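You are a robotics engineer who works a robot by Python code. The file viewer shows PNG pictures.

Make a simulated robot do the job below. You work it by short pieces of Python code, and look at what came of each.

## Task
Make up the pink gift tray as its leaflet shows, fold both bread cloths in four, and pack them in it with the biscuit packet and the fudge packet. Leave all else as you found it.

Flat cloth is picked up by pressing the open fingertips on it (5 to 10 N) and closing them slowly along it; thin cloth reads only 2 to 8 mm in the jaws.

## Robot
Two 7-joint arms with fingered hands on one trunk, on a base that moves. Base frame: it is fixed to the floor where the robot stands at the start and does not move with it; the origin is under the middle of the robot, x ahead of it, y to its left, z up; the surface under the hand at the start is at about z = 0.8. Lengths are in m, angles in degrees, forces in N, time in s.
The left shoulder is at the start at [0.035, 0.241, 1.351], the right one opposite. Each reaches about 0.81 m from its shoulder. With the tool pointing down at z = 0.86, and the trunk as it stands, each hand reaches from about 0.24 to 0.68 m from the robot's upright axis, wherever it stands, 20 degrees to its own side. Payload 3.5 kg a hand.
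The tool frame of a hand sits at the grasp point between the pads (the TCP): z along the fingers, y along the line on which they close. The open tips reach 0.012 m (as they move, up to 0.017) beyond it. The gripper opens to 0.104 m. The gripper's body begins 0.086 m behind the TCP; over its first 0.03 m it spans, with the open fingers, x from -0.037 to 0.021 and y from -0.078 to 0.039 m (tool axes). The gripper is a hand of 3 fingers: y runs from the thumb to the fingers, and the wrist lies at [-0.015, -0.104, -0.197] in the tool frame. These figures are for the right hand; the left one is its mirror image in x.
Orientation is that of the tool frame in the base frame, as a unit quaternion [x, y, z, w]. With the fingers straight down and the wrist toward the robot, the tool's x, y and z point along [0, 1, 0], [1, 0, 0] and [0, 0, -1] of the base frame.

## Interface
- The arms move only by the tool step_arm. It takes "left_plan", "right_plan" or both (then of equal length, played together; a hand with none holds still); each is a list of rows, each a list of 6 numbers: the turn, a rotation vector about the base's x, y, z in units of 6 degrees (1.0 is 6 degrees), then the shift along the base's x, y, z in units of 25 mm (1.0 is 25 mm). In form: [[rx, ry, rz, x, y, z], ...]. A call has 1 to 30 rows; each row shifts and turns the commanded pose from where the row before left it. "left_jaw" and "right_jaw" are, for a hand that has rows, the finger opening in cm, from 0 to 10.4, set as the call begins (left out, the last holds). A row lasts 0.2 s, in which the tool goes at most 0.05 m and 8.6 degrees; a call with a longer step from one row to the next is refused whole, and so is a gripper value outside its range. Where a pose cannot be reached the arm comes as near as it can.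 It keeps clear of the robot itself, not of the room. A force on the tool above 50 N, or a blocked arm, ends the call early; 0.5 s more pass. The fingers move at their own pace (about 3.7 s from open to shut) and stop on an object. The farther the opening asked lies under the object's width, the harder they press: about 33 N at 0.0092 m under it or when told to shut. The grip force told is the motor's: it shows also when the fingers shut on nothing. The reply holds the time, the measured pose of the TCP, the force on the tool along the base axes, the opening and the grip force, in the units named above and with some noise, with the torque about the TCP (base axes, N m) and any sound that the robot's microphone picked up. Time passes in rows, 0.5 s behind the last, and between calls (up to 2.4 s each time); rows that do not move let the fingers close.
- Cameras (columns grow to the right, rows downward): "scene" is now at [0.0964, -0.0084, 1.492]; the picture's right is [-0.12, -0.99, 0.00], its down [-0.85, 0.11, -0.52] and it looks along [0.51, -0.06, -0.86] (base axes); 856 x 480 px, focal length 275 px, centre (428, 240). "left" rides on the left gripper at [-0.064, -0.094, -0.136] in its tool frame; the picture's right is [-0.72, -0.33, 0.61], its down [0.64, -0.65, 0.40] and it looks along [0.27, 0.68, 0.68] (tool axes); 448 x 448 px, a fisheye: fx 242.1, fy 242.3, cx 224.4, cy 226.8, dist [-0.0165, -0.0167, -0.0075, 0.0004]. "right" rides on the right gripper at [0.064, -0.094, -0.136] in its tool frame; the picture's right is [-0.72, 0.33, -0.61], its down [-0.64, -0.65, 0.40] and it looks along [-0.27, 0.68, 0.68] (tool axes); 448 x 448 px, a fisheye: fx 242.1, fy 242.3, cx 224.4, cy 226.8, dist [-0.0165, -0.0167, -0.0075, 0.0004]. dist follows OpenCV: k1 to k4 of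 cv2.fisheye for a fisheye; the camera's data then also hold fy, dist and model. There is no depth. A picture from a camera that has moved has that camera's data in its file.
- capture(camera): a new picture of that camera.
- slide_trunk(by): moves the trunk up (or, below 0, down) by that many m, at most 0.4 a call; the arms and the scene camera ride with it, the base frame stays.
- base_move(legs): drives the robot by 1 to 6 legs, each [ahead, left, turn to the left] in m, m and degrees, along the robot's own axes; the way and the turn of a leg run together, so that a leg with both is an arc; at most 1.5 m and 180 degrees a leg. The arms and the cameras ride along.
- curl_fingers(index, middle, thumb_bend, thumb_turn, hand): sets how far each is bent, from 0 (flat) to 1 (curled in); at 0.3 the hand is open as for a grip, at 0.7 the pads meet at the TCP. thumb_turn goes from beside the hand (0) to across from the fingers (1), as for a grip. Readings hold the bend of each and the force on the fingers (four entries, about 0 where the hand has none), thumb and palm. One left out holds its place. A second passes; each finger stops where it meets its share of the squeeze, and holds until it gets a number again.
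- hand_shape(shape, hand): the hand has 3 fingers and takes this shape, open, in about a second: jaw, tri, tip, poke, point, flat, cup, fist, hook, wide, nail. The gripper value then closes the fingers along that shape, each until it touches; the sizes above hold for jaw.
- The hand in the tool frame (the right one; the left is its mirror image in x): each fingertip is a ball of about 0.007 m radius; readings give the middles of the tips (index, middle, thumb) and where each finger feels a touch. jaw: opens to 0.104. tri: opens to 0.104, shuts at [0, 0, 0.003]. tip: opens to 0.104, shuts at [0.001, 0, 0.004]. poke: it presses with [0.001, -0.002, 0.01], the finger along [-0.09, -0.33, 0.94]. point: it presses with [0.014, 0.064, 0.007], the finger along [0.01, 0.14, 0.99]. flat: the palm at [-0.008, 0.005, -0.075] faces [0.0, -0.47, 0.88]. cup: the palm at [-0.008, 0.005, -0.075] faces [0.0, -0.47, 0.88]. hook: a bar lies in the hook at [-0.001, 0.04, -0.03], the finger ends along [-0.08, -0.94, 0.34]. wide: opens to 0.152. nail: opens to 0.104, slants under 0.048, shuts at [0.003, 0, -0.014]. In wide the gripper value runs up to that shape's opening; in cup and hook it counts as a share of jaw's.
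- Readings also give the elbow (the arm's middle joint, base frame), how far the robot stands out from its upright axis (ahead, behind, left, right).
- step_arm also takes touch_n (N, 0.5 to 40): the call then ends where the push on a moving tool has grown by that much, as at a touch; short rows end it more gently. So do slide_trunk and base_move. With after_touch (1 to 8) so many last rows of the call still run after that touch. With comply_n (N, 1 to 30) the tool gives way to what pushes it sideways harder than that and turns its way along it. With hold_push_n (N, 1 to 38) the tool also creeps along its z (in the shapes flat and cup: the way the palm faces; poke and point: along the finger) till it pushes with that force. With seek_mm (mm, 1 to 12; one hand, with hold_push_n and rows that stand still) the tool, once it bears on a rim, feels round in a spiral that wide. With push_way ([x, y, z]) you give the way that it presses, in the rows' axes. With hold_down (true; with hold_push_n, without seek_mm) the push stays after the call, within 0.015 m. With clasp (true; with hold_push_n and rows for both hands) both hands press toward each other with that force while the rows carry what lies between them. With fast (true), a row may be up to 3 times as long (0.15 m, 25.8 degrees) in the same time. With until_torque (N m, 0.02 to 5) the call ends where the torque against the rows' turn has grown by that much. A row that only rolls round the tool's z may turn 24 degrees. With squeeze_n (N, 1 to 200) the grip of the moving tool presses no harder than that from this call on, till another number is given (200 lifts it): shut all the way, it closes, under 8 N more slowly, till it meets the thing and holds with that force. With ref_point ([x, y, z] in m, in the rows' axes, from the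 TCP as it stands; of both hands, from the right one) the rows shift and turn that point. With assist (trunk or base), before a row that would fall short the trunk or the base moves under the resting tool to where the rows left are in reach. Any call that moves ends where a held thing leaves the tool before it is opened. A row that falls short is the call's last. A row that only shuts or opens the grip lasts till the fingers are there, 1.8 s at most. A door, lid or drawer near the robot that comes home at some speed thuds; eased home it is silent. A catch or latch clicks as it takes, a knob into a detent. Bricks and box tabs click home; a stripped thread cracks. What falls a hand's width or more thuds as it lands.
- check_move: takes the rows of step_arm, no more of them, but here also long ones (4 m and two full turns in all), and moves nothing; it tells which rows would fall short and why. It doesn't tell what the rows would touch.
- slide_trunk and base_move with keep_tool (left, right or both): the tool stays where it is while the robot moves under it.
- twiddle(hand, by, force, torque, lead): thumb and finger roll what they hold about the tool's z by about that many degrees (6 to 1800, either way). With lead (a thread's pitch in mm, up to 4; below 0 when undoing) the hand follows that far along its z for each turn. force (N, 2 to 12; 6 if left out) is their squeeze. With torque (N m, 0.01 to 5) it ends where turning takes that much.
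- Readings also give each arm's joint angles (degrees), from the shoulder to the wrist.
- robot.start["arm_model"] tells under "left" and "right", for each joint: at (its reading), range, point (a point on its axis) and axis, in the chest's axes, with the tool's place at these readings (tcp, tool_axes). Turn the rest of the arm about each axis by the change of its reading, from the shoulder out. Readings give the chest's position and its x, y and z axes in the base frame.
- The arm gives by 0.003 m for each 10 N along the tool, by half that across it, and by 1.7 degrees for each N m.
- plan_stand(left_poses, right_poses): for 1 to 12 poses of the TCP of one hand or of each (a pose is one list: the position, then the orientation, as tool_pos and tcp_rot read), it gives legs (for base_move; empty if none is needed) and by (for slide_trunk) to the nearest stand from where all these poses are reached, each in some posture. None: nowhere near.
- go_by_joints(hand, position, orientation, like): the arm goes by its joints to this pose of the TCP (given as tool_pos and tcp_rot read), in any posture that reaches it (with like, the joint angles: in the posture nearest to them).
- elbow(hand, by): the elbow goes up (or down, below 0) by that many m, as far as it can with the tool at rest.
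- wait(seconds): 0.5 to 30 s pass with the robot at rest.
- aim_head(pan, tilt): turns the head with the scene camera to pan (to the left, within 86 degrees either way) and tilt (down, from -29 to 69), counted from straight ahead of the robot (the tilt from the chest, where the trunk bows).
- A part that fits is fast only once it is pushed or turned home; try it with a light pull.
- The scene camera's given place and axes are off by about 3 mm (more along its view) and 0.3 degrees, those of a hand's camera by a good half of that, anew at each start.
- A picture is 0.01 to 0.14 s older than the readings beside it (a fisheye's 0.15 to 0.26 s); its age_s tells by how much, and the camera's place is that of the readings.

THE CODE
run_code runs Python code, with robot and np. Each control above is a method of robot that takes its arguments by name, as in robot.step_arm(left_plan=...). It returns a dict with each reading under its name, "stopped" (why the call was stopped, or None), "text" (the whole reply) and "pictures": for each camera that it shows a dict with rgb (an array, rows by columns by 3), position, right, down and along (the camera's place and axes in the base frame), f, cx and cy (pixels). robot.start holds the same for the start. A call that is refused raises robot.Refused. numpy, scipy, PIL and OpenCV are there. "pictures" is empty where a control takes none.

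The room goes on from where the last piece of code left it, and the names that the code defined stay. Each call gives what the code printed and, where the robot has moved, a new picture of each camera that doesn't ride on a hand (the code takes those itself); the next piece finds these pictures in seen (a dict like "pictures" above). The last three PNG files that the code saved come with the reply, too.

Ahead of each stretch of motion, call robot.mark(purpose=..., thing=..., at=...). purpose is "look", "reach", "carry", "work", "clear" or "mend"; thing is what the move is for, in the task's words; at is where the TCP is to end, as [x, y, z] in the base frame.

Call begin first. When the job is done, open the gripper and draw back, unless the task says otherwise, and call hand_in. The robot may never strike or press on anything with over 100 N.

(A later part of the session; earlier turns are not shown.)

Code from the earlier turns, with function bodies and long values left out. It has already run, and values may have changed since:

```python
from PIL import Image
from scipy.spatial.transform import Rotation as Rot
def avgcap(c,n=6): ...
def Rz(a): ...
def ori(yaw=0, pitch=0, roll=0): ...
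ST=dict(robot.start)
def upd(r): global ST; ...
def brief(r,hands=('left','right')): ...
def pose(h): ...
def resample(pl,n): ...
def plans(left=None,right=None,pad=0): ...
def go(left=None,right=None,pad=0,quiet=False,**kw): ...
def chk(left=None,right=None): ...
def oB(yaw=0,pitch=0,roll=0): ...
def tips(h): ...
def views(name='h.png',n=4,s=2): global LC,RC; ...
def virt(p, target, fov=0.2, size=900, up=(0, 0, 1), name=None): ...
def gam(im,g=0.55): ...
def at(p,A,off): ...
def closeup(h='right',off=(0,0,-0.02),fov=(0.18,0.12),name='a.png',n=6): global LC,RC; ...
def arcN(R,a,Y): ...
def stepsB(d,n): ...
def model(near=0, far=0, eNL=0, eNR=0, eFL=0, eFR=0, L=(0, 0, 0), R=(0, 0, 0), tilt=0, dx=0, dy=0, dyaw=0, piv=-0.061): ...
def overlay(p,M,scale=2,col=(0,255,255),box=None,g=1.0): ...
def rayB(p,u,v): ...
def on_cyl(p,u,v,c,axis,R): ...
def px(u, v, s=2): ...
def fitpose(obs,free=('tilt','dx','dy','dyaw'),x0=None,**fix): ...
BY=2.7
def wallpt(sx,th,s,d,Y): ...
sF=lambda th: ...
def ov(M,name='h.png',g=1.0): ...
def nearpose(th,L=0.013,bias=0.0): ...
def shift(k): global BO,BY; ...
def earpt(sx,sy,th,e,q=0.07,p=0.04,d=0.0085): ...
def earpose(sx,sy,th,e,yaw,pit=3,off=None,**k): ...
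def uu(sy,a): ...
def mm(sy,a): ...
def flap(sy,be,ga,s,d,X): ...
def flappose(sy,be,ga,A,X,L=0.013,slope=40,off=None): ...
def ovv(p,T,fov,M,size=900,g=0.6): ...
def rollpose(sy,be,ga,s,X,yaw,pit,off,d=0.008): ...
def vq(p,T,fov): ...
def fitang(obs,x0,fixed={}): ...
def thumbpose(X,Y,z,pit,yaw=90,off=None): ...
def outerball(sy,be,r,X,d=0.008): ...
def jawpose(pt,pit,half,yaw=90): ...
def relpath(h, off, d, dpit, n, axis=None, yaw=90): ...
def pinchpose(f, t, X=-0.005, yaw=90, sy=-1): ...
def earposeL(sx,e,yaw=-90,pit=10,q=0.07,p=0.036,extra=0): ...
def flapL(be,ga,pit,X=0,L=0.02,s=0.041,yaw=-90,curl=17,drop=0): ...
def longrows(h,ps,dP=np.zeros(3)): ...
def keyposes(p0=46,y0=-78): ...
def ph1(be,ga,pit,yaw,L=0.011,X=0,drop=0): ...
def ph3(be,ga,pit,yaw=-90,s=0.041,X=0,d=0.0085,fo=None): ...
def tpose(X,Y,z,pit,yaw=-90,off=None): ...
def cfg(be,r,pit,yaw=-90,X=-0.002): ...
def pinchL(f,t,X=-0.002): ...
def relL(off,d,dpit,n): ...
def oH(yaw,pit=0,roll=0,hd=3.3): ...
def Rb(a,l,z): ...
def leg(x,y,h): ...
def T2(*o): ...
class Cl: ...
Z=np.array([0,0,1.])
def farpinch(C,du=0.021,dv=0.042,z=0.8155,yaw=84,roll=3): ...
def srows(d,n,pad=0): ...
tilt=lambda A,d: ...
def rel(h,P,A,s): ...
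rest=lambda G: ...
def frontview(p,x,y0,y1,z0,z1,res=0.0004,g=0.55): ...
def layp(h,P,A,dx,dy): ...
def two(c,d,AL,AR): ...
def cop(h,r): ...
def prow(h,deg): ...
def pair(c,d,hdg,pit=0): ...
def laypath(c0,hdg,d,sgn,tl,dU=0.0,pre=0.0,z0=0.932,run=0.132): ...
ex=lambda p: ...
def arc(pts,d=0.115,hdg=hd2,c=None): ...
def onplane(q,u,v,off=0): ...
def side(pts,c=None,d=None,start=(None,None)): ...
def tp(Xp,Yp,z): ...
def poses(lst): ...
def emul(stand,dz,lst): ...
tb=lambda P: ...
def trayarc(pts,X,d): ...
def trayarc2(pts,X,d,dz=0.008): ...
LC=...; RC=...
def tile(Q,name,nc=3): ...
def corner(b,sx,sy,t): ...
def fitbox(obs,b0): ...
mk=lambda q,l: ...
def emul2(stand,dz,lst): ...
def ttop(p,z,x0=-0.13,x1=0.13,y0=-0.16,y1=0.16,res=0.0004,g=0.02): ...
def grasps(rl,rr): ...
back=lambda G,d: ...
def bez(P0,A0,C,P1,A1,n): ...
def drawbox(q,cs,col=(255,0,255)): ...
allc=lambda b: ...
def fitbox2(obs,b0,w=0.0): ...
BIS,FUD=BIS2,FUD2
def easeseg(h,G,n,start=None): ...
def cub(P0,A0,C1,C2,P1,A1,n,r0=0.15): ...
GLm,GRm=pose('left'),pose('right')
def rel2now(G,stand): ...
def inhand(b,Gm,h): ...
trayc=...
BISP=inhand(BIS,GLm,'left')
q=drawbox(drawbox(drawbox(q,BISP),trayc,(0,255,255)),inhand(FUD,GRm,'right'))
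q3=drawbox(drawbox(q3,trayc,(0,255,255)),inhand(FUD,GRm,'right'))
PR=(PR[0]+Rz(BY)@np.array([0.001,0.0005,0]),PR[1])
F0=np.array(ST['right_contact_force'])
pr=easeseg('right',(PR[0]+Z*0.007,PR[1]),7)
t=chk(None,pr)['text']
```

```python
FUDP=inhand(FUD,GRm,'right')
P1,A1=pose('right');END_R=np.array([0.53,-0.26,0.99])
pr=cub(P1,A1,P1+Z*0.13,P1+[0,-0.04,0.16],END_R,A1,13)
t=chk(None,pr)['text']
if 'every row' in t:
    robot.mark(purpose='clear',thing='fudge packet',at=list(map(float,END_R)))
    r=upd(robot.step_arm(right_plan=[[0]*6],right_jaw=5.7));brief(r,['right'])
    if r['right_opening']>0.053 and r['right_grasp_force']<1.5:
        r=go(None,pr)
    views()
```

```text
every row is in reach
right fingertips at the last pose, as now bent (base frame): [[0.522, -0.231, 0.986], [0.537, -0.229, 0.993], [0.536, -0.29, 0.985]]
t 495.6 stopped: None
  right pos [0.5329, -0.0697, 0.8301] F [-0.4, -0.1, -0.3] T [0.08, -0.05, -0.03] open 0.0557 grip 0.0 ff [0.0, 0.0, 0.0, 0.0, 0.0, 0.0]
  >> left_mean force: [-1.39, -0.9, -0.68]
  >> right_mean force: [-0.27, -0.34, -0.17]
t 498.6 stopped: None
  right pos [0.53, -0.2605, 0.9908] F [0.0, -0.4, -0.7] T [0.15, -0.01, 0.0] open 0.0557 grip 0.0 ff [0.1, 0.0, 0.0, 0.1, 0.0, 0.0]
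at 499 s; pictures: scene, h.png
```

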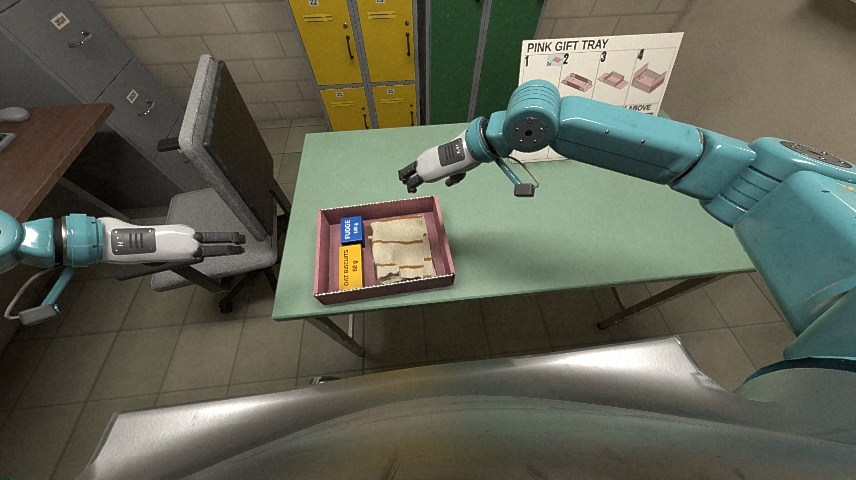

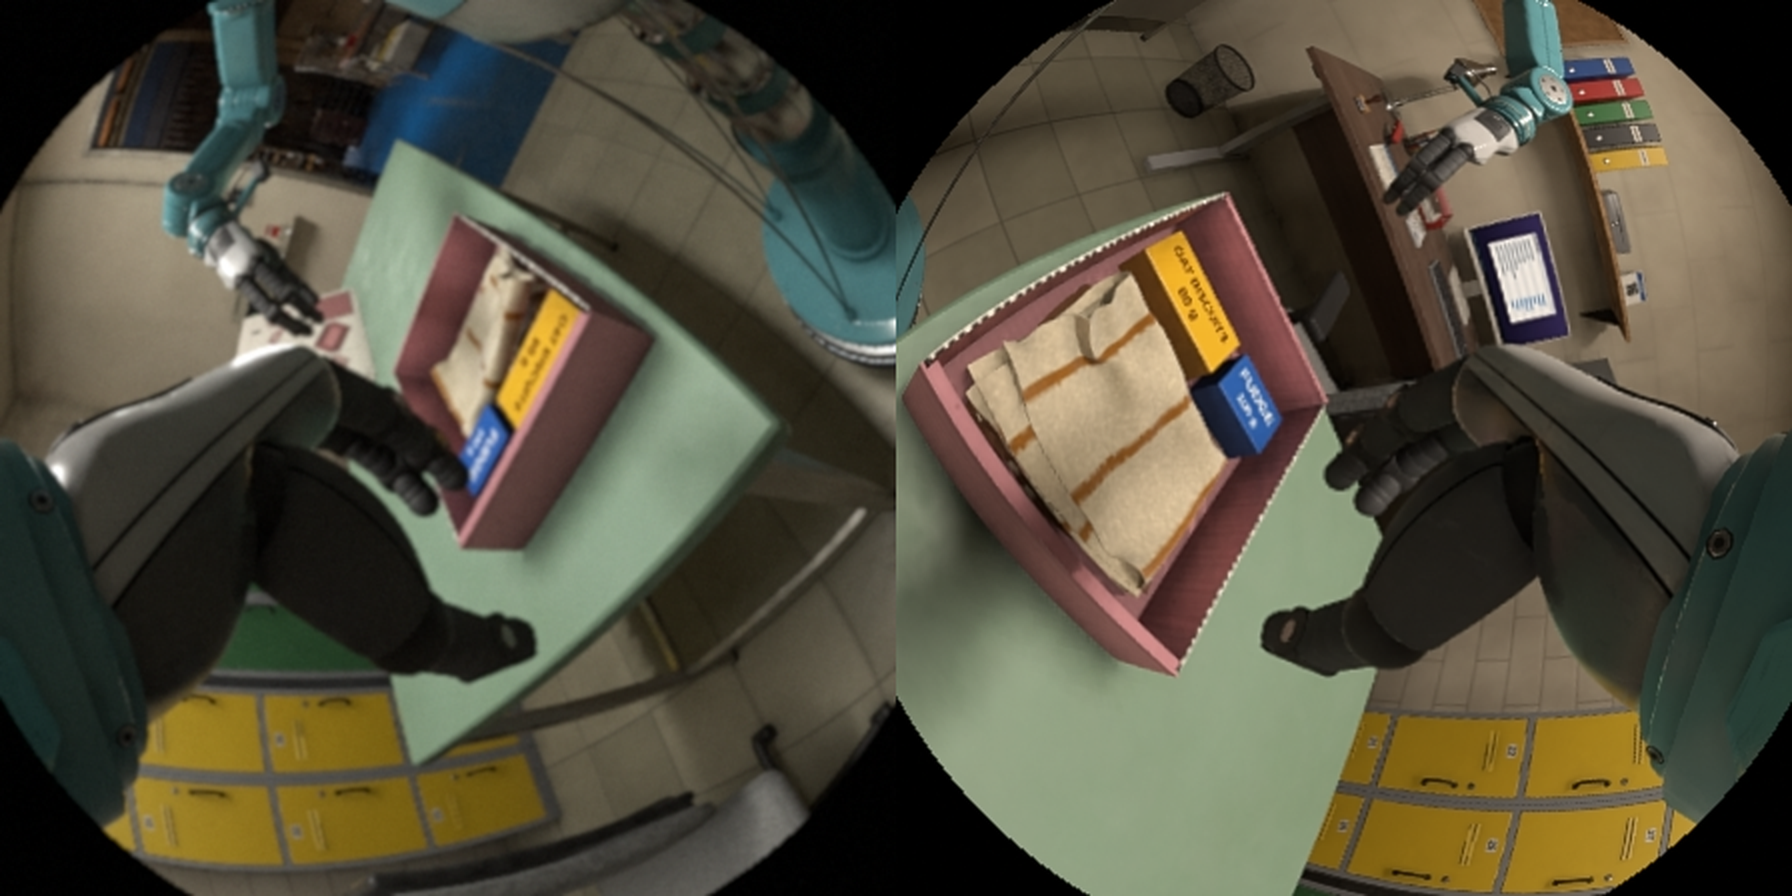

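```python
Rf=avgcap('right',6);Sf=avgcap('scene',6)
Image.fromarray(gam(virt(Rf,tp(0,-0.01,0.83),0.36,1000)['rgb'])).save('c.png')
Image.fromarray(gam(virt(Sf,tp(0,0,0.83),0.38,900)['rgb'])).save('d.png')
Image.fromarray(ttop(Rf,0.818,res=0.0003)).save('e.png')
```

```text
at 499 s; pictures: c.png, d.png, e.png
```

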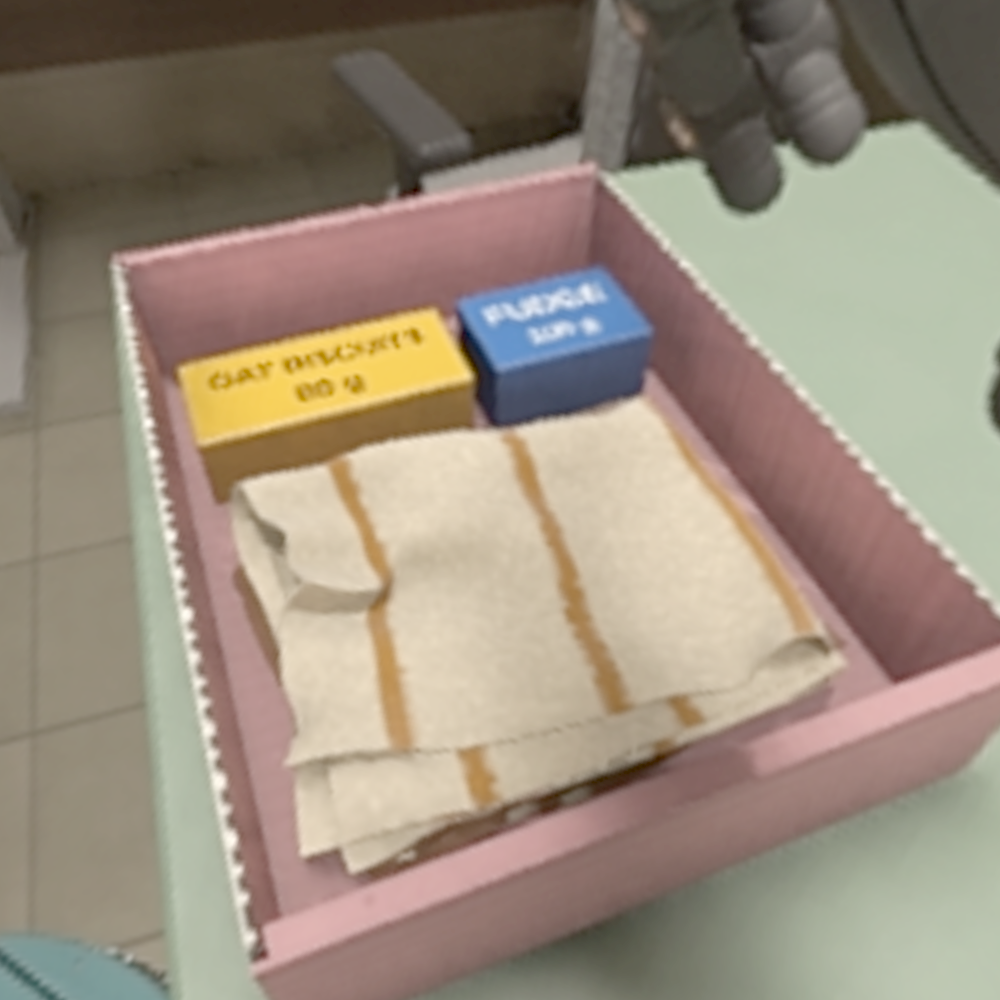

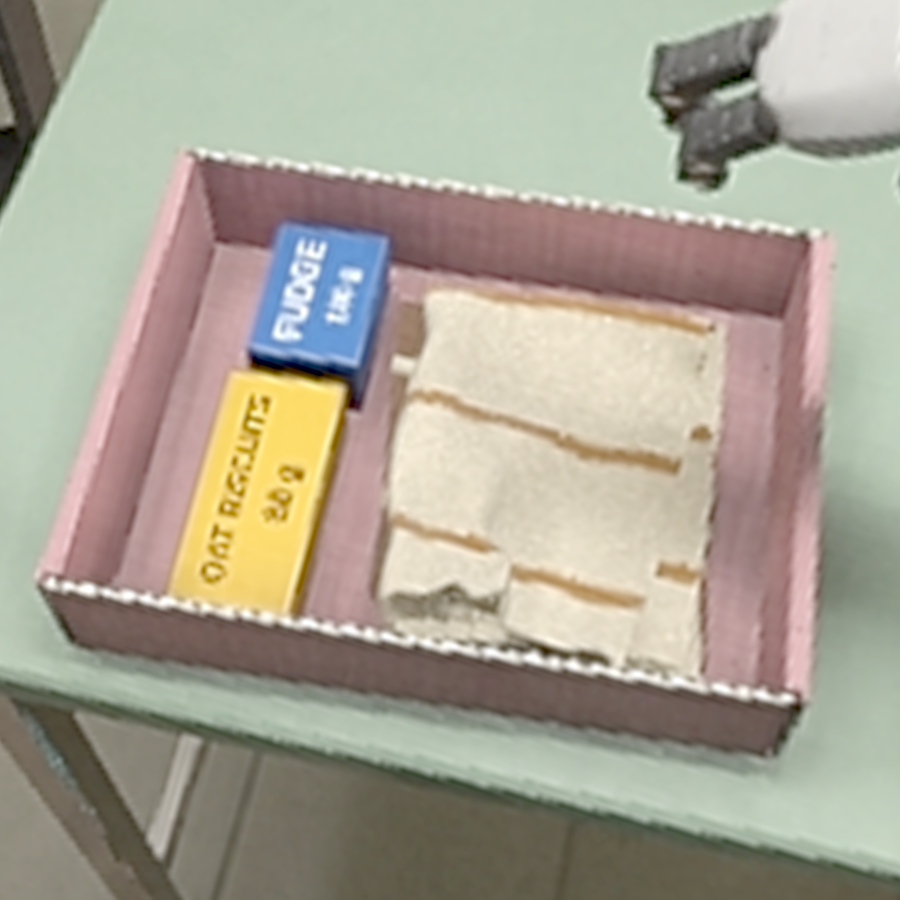

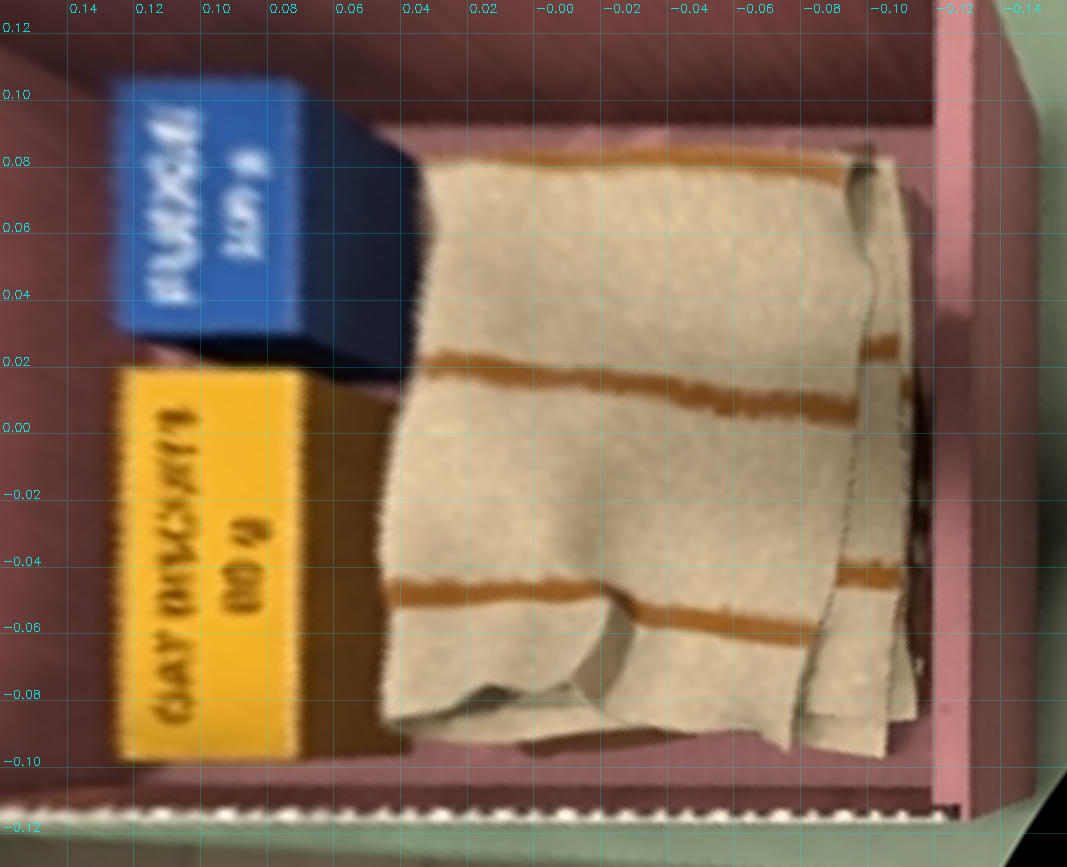

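```python
AM=ori(BY+90,0,3)
M0=tp(-0.072,-0.057,0.838)
P1,A1=pose('right')
pr=cub(P1,A1,P1+[-0.06,0.02,0],M0+Z*0.13,M0,AM,12,r0=0)
# finish the turn above the rim
R0_=Rot.from_matrix(A1);d=(Rot.from_matrix(AM)*R0_.inv()).as_rotvec()
pr=[(p,(Rot.from_rotvec(d*min(1,i/7))*R0_).as_matrix()) for i,(p,a) in enumerate(pr)]
print([np.round(tb(p),3).tolist() for p,a in pr])
t=chk(None,pr+[(M0-Z*0.02,AM),(tp(-0.065,-0.083,0.818),AM)])['text']
if 'every row' in t:
    robot.mark(purpose='mend',thing='cream bread cloth',at=list(map(float,tp(-0.072,-0.057,0.82))))
    r=go(None,pr,right_jaw=0.6)
    views();print(ST['right_fingertips'])
    Image.fromarray(ttop(RC,0.818,x0=-0.12,x1=0.04,y0=-0.15,y1=0.06,res=0.0002,g=0.01)).save('e.png')
```

```text
[[0.03, -0.116, 0.991], [0.022, -0.112, 0.991], [0.009, -0.106, 0.99], [-0.007, -0.097, 0.986], [-0.025, -0.087, 0.979], [-0.041, -0.077, 0.965], [-0.054, -0.069, 0.946], [-0.062, -0.064, 0.924], [-0.067, -0.06, 0.901], [-0.07, -0.058, 0.88], [-0.071, -0.057, 0.862], [-0.072, -0.057, 0.847], [-0.072, -0.057, 0.838]]
every row is in reach
right fingertips at the last pose, as now bent (base frame): [[0.421, -0.205, 0.814], [0.438, -0.202, 0.813], [0.437, -0.275, 0.814]]
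t 501.3 stopped: None
  right pos [0.4212, -0.2142, 0.8369] F [0.0, -0.3, 0.3] T [0.0, 0.01, -0.02] open 0.0052 grip 0.0 ff [0.0, 0.0, 0.0, 0.0, 0.0, 0.0]
[[0.0052, 0.0106, 0.0039], [-0.0108, 0.0104, 0.0032], [-0.0005, -0.0119, 0.0032]]
at 501 s; pictures: scene, h.png, e.png
```

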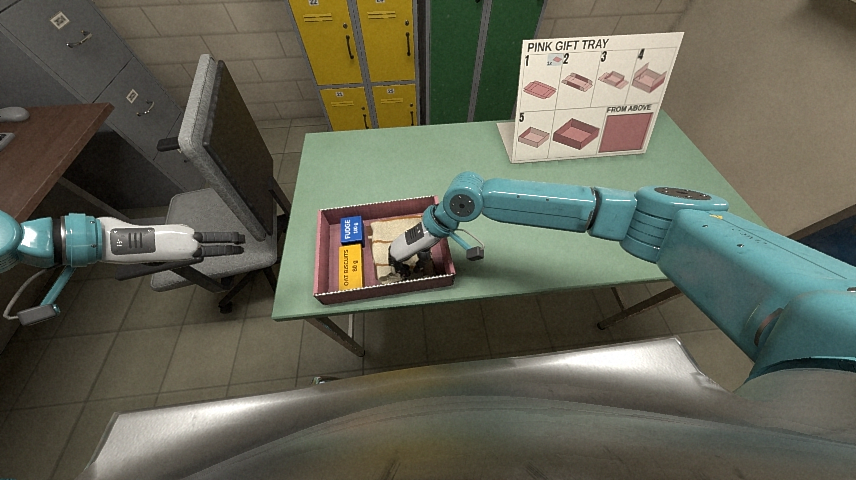

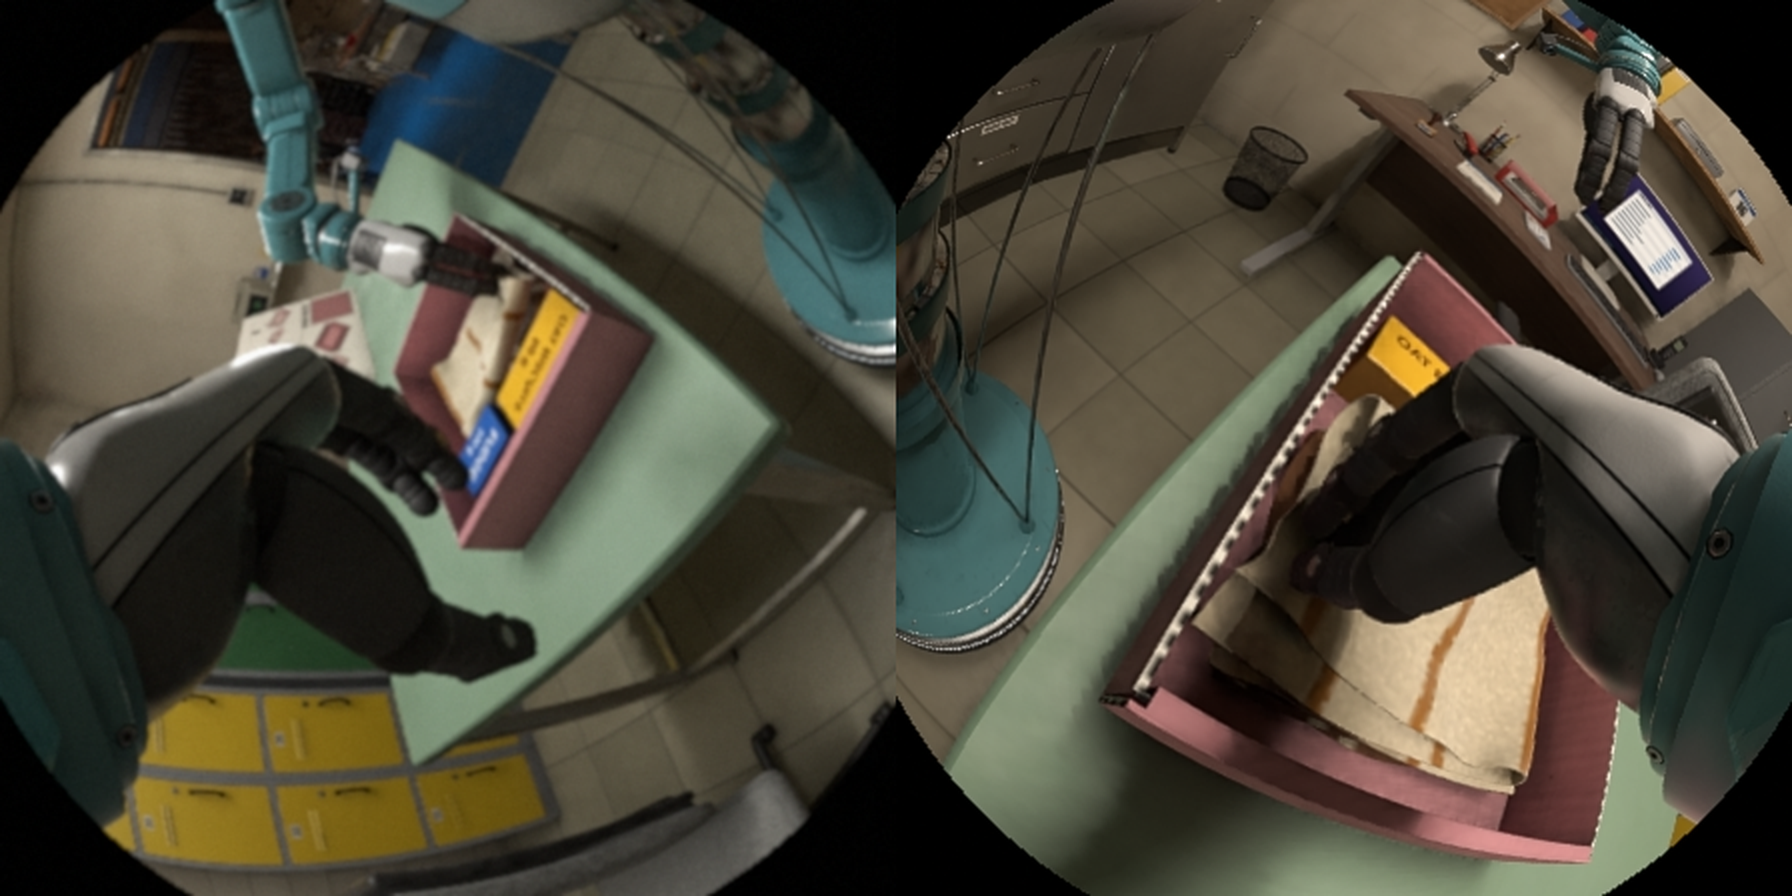

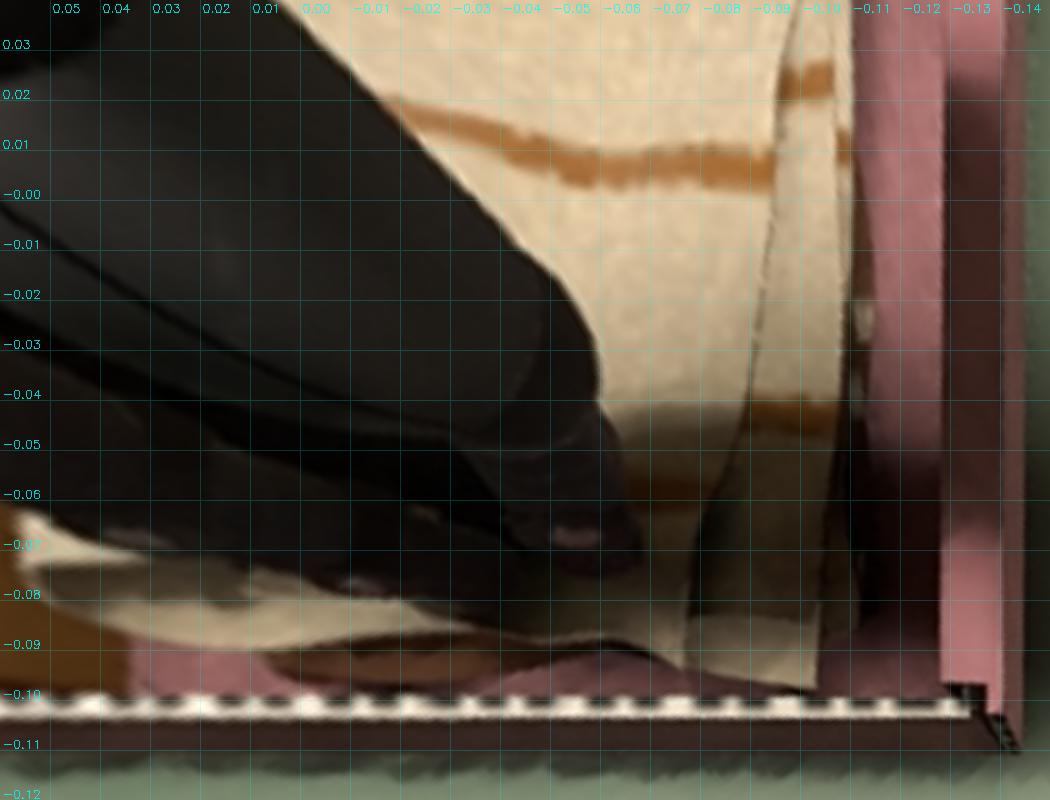

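```python
robot.mark(purpose='mend',thing='cream bread cloth',at=list(map(float,tp(-0.066,-0.082,0.82))))
r=upd(robot.step_arm(right_plan=[[0,0,0,0,0,-0.12]]*8,touch_n=3));brief(r,['right']);print(tb(pose('right')[0]))
E0=gam(ttop(avgcap('right',3),0.816,x0=-0.12,x1=0.04,y0=-0.15,y1=0.0,res=0.0002,g=0.01))
if r['stopped']:
    dv=Rz(BY)@np.array([0.003,-0.012,0])/3/0.025
    r=upd(robot.step_arm(right_plan=[[0,0,0,*map(float,dv)]]*3,hold_push_n=1.5));brief(r,['right']);print(tb(pose('right')[0]))
views()
E1=gam(ttop(RC,0.816,x0=-0.12,x1=0.04,y0=-0.15,y1=0.0,res=0.0002,g=0.01))
Image.fromarray(np.hstack([E0,E1])).save('e.png')
```

```text
t 503.2 stopped: stopped in row 7 (right hand): the force on the tool changed by as much as was asked; the commanded pose now lies on the row's line, as far along as the tool got
  right pos [0.4212, -0.2132, 0.8232] F [-0.1, -0.1, 2.9] T [-0.05, 0.02, 0.01] open 0.0043 grip 0.0 ff [0.1, 0.0, 0.0, 0.0, 0.0, 0.0]
[-0.072 -0.056  0.823]
t 504.3 stopped: None
  right pos [0.4259, -0.2255, 0.8232] F [-0.3, 0.1, -0.4] T [0.04, -0.02, -0.01] open 0.0058 grip 4.9 ff [0.0, 0.0, 0.0, 0.1, 0.0, 0.1]
[-0.069 -0.069  0.823]
at 505 s; pictures: scene, h.png, e.png
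```

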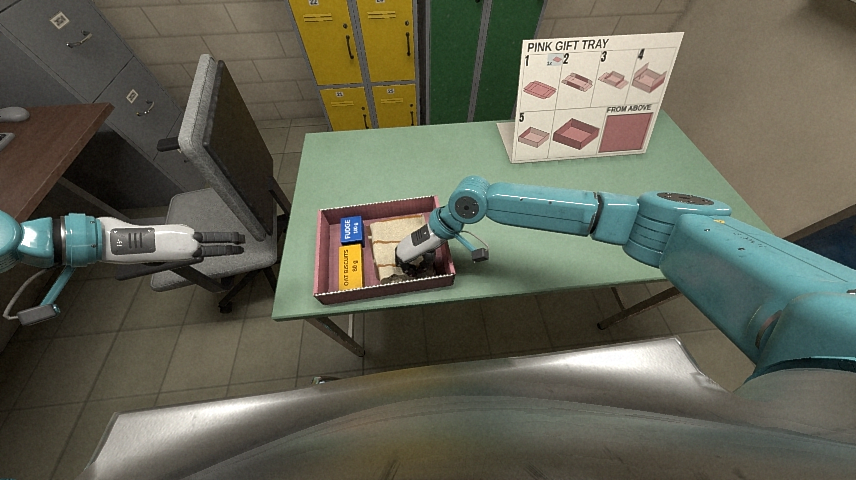

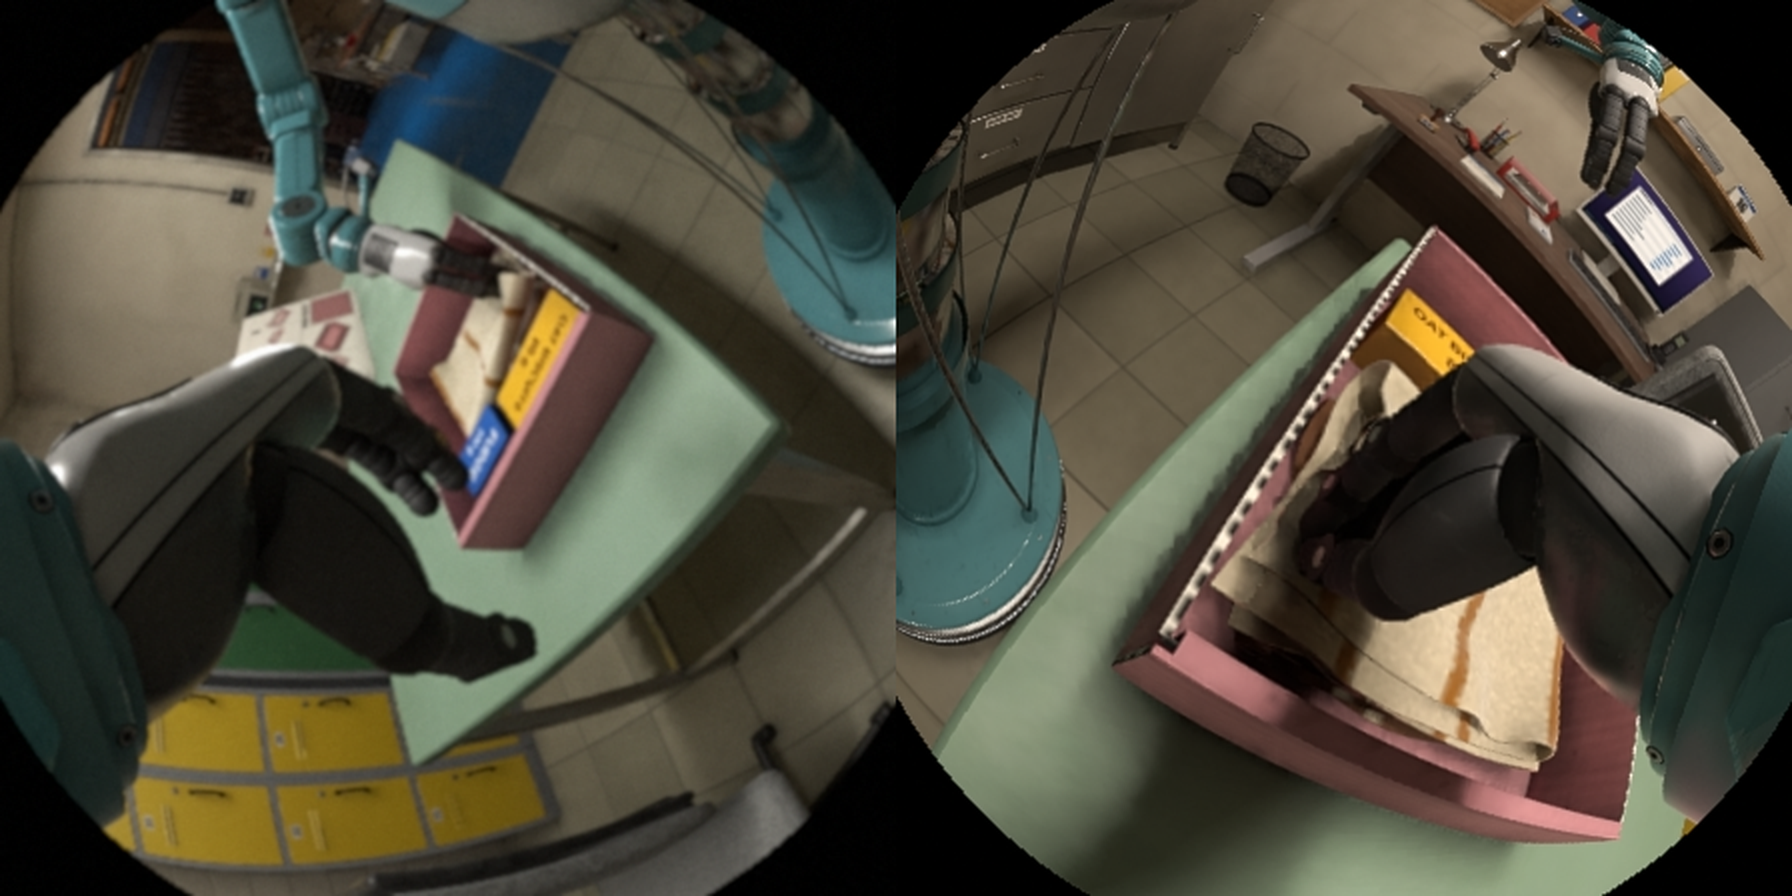

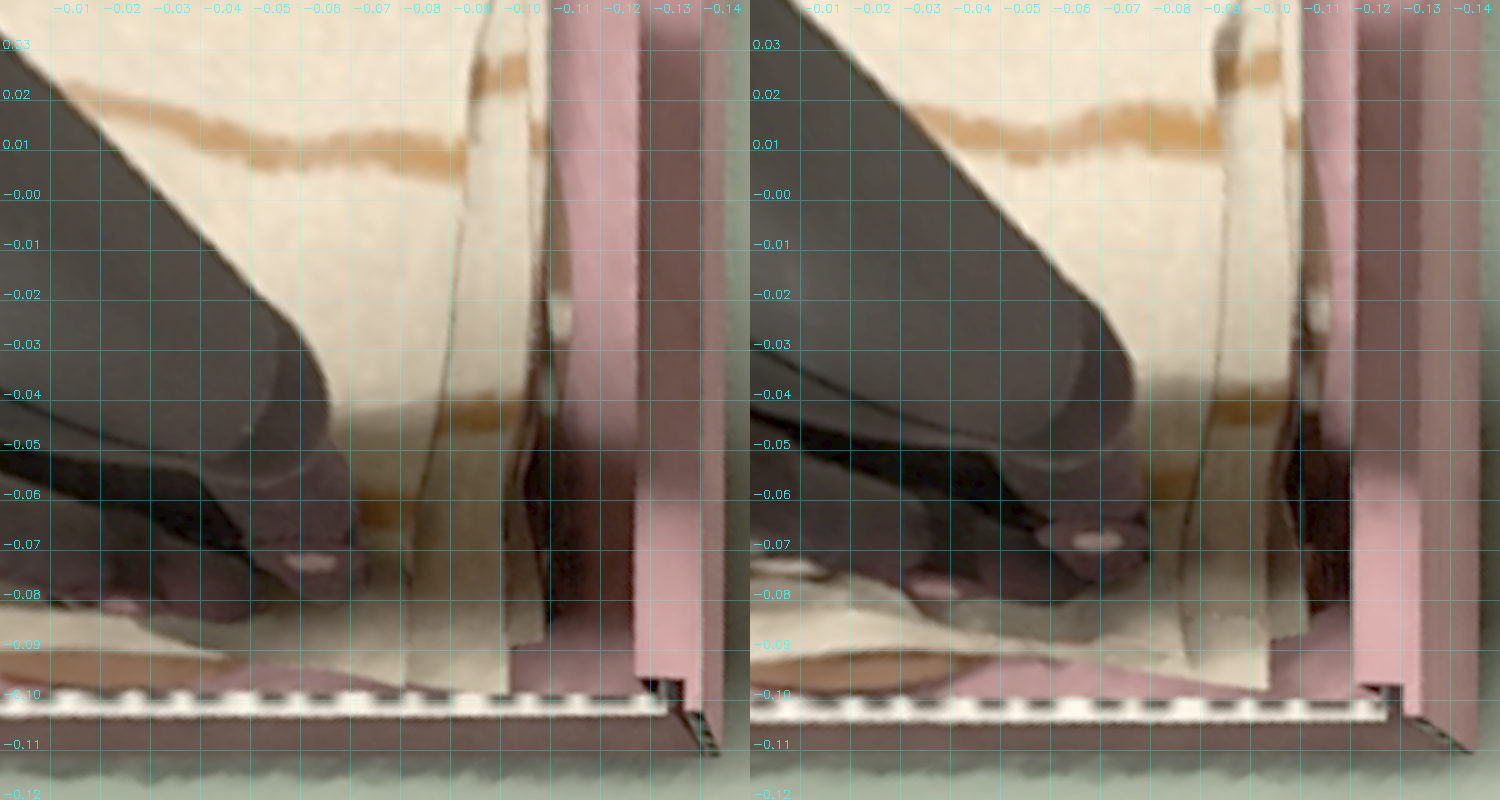

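```python
print(ST['right_fingertips'],ST['right_bend'],ST.get('right_touch'))
print(r['text'])
Rn=avgcap('right',6)
Image.fromarray(gam(virt(Rn,pose('right')[0],0.12,900)['rgb'])).save('c.png')
Ln=avgcap('left',6)
Image.fromarray(gam(virt(Ln,pose('right')[0]+Z*0.02,0.2,800)['rgb'])).save('d.png')
```

```text
[[0.0058, 0.007, 0.0035], [-0.011, 0.0055, 0.0019], [0.0003, -0.0025, 0.0001]] [0.71, 0.71, 0.74, 1.0] [[0.0058, 0.0245, 0.0037], [-0.0112, 0.0243, 0.0041], [0.0001, -0.0257, 0.003]]
clock: 504.3
left_tool_pos: [0.41, 0.1198, 0.9698]
left_tcp_rot: [0.972, 0.052, 0.228, 0.021]
left_contact_force: [-1.3, -0.5, -0.9]
left_torque: [0.0, -0.2, 0.15]
left_opening: 0.0583
left_grasp_force: 0.0
left_shape: jaw
left_bend: [0.47, 0.48, 0.48, 1.0]
left_finger forces: [0.1, 0.0, 0.0, 0.0, 0.0, 0.0]
left_fingertips: [[-0.0061, 0.0357, 0.0035], [0.0116, 0.0361, 0.0042], [0.0011, -0.038, 0.0027]]
left_joint angles: [62.9, 91.5, -78.8, 117.1, 123.8, -36.7, -98.0]
left_elbow: [0.074, 0.302, 1.243]
right_tool_pos: [0.4259, -0.2255, 0.8232]
right_tcp_rot: [-0.067, 0.997, 0.001, -0.03]
right_contact_force: [-0.3, 0.1, -0.4]
right_torque: [0.04, -0.02, -0.01]
right_opening: 0.0058
right_grasp_force: 4.9
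right_shape: jaw
right_bend: [0.71, 0.71, 0.74, 1.0]
right_finger forces: [0.0, 0.0, 0.0, 0.1, 0.0, 0.1]
right_fingertips: [[0.0058, 0.007, 0.0035], [-0.011, 0.0055, 0.0019], [0.0003, -0.0025, 0.0001]]
right_joint angles: [57.9, 27.5, -83.4, 92.3, 80.8, -50.1, -36.7]
right_elbow: [0.3539, -0.575, 1.081]
right joints allow a turn about the tool's z of: [130.0, -140.0]
trunk travel left (down, up): [-0.345, 0.409]
robot x, y, heading: [0.0469, -0.2428, 4.7]
stands out: [0.46, 0.24, 0.6, 0.42]
chest position: [0.08, -0.2423, 1.2507]
chest axes: [[0.9919, 0.0846, -0.0943], [-0.085, 0.9964, 0.0], [0.094, 0.008, 0.9955]]
head pan, tilt: [-7.1, 58.8]
at 505 s; pictures: c.png, d.png
```

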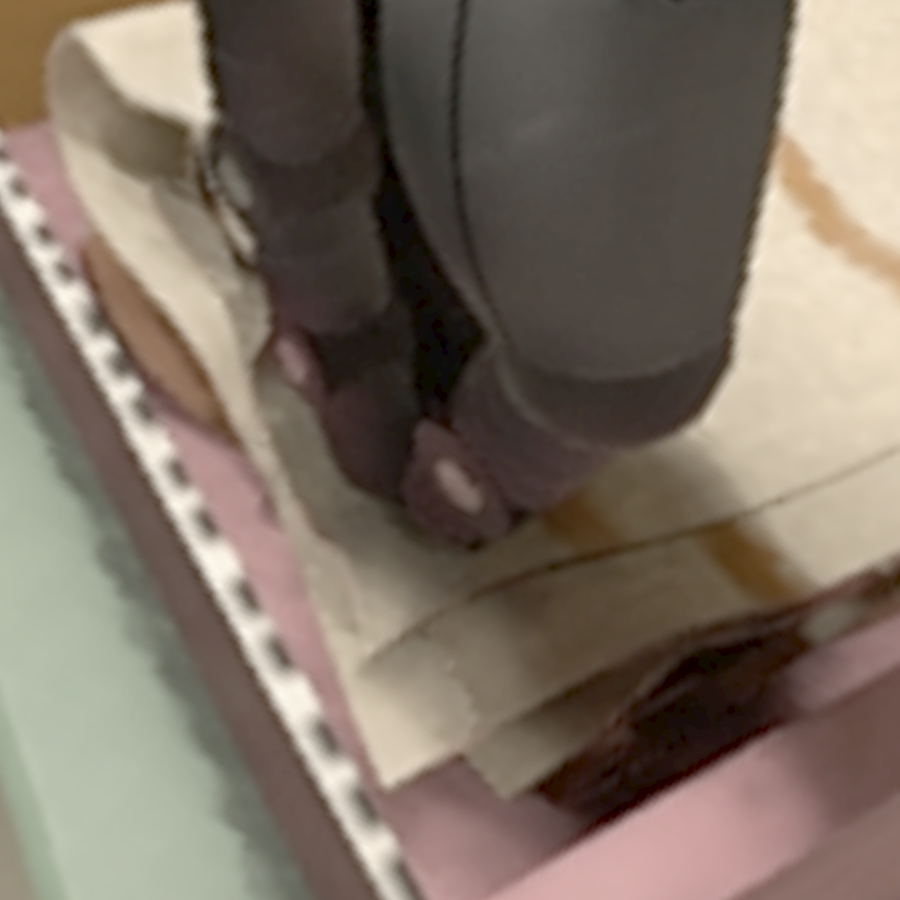

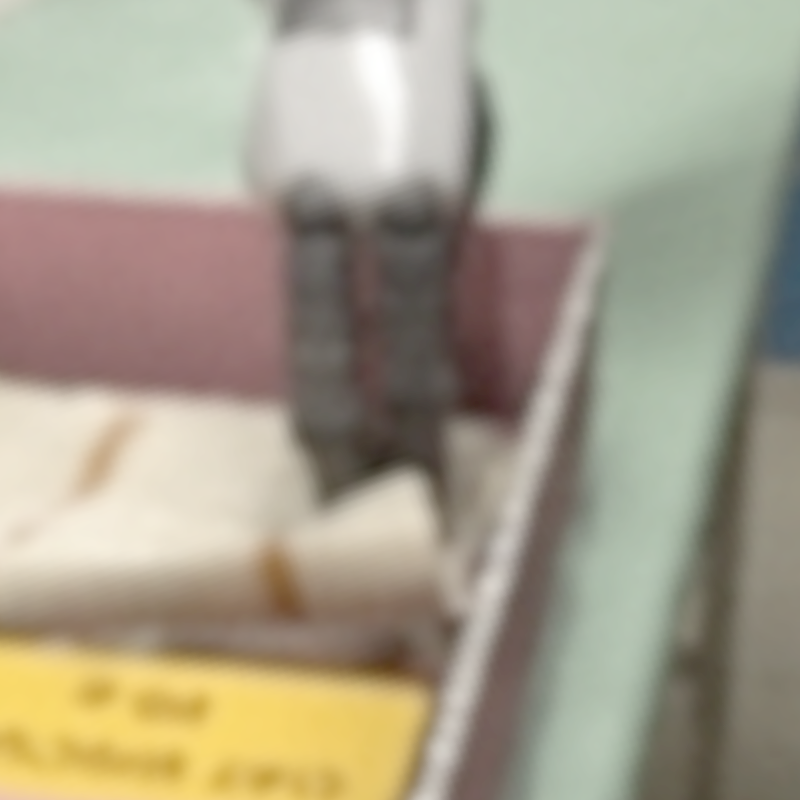

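```python
dv=Rz(BY)@np.array([0.002,-0.013,0])/4/0.025
r=upd(robot.step_arm(right_plan=[[0]*6]+[[0,0,0,*map(float,dv)]]*4,hold_push_n=2));brief(r,['right']);print(tb(pose('right')[0]),ST['right_fingertips'])
Rn=avgcap('right',6)
E2=gam(ttop(Rn,0.816,x0=-0.12,x1=0.04,y0=-0.15,y1=0.0,res=0.0002,g=0.01))
Image.fromarray(np.hstack([E1,E2])).save('e.png')
Image.fromarray(gam(virt(Rn,pose('right')[0],0.14,900)['rgb'])).save('c.png')
Image.fromarray(gam(virt(avgcap('scene',6),tp(-0.03,-0.03,0.82),0.24,900)['rgb'])).save('d.png')
```

```text
t 506.2 stopped: None
  right pos [0.4294, -0.2373, 0.8222] F [-0.3, 1.5, 2.5] T [-0.02, 0.02, 0.02] open 0.002 grip 0.4 ff [0.0, 0.1, 0.1, 0.1, 0.0, 0.1]
[-0.067 -0.081  0.822] [[0.0063, 0.0082, 0.003], [-0.011, 0.006, 0.0034], [-0.0003, -0.007, 0.0021]]
at 506 s; pictures: scene, e.png, c.png, d.png
```

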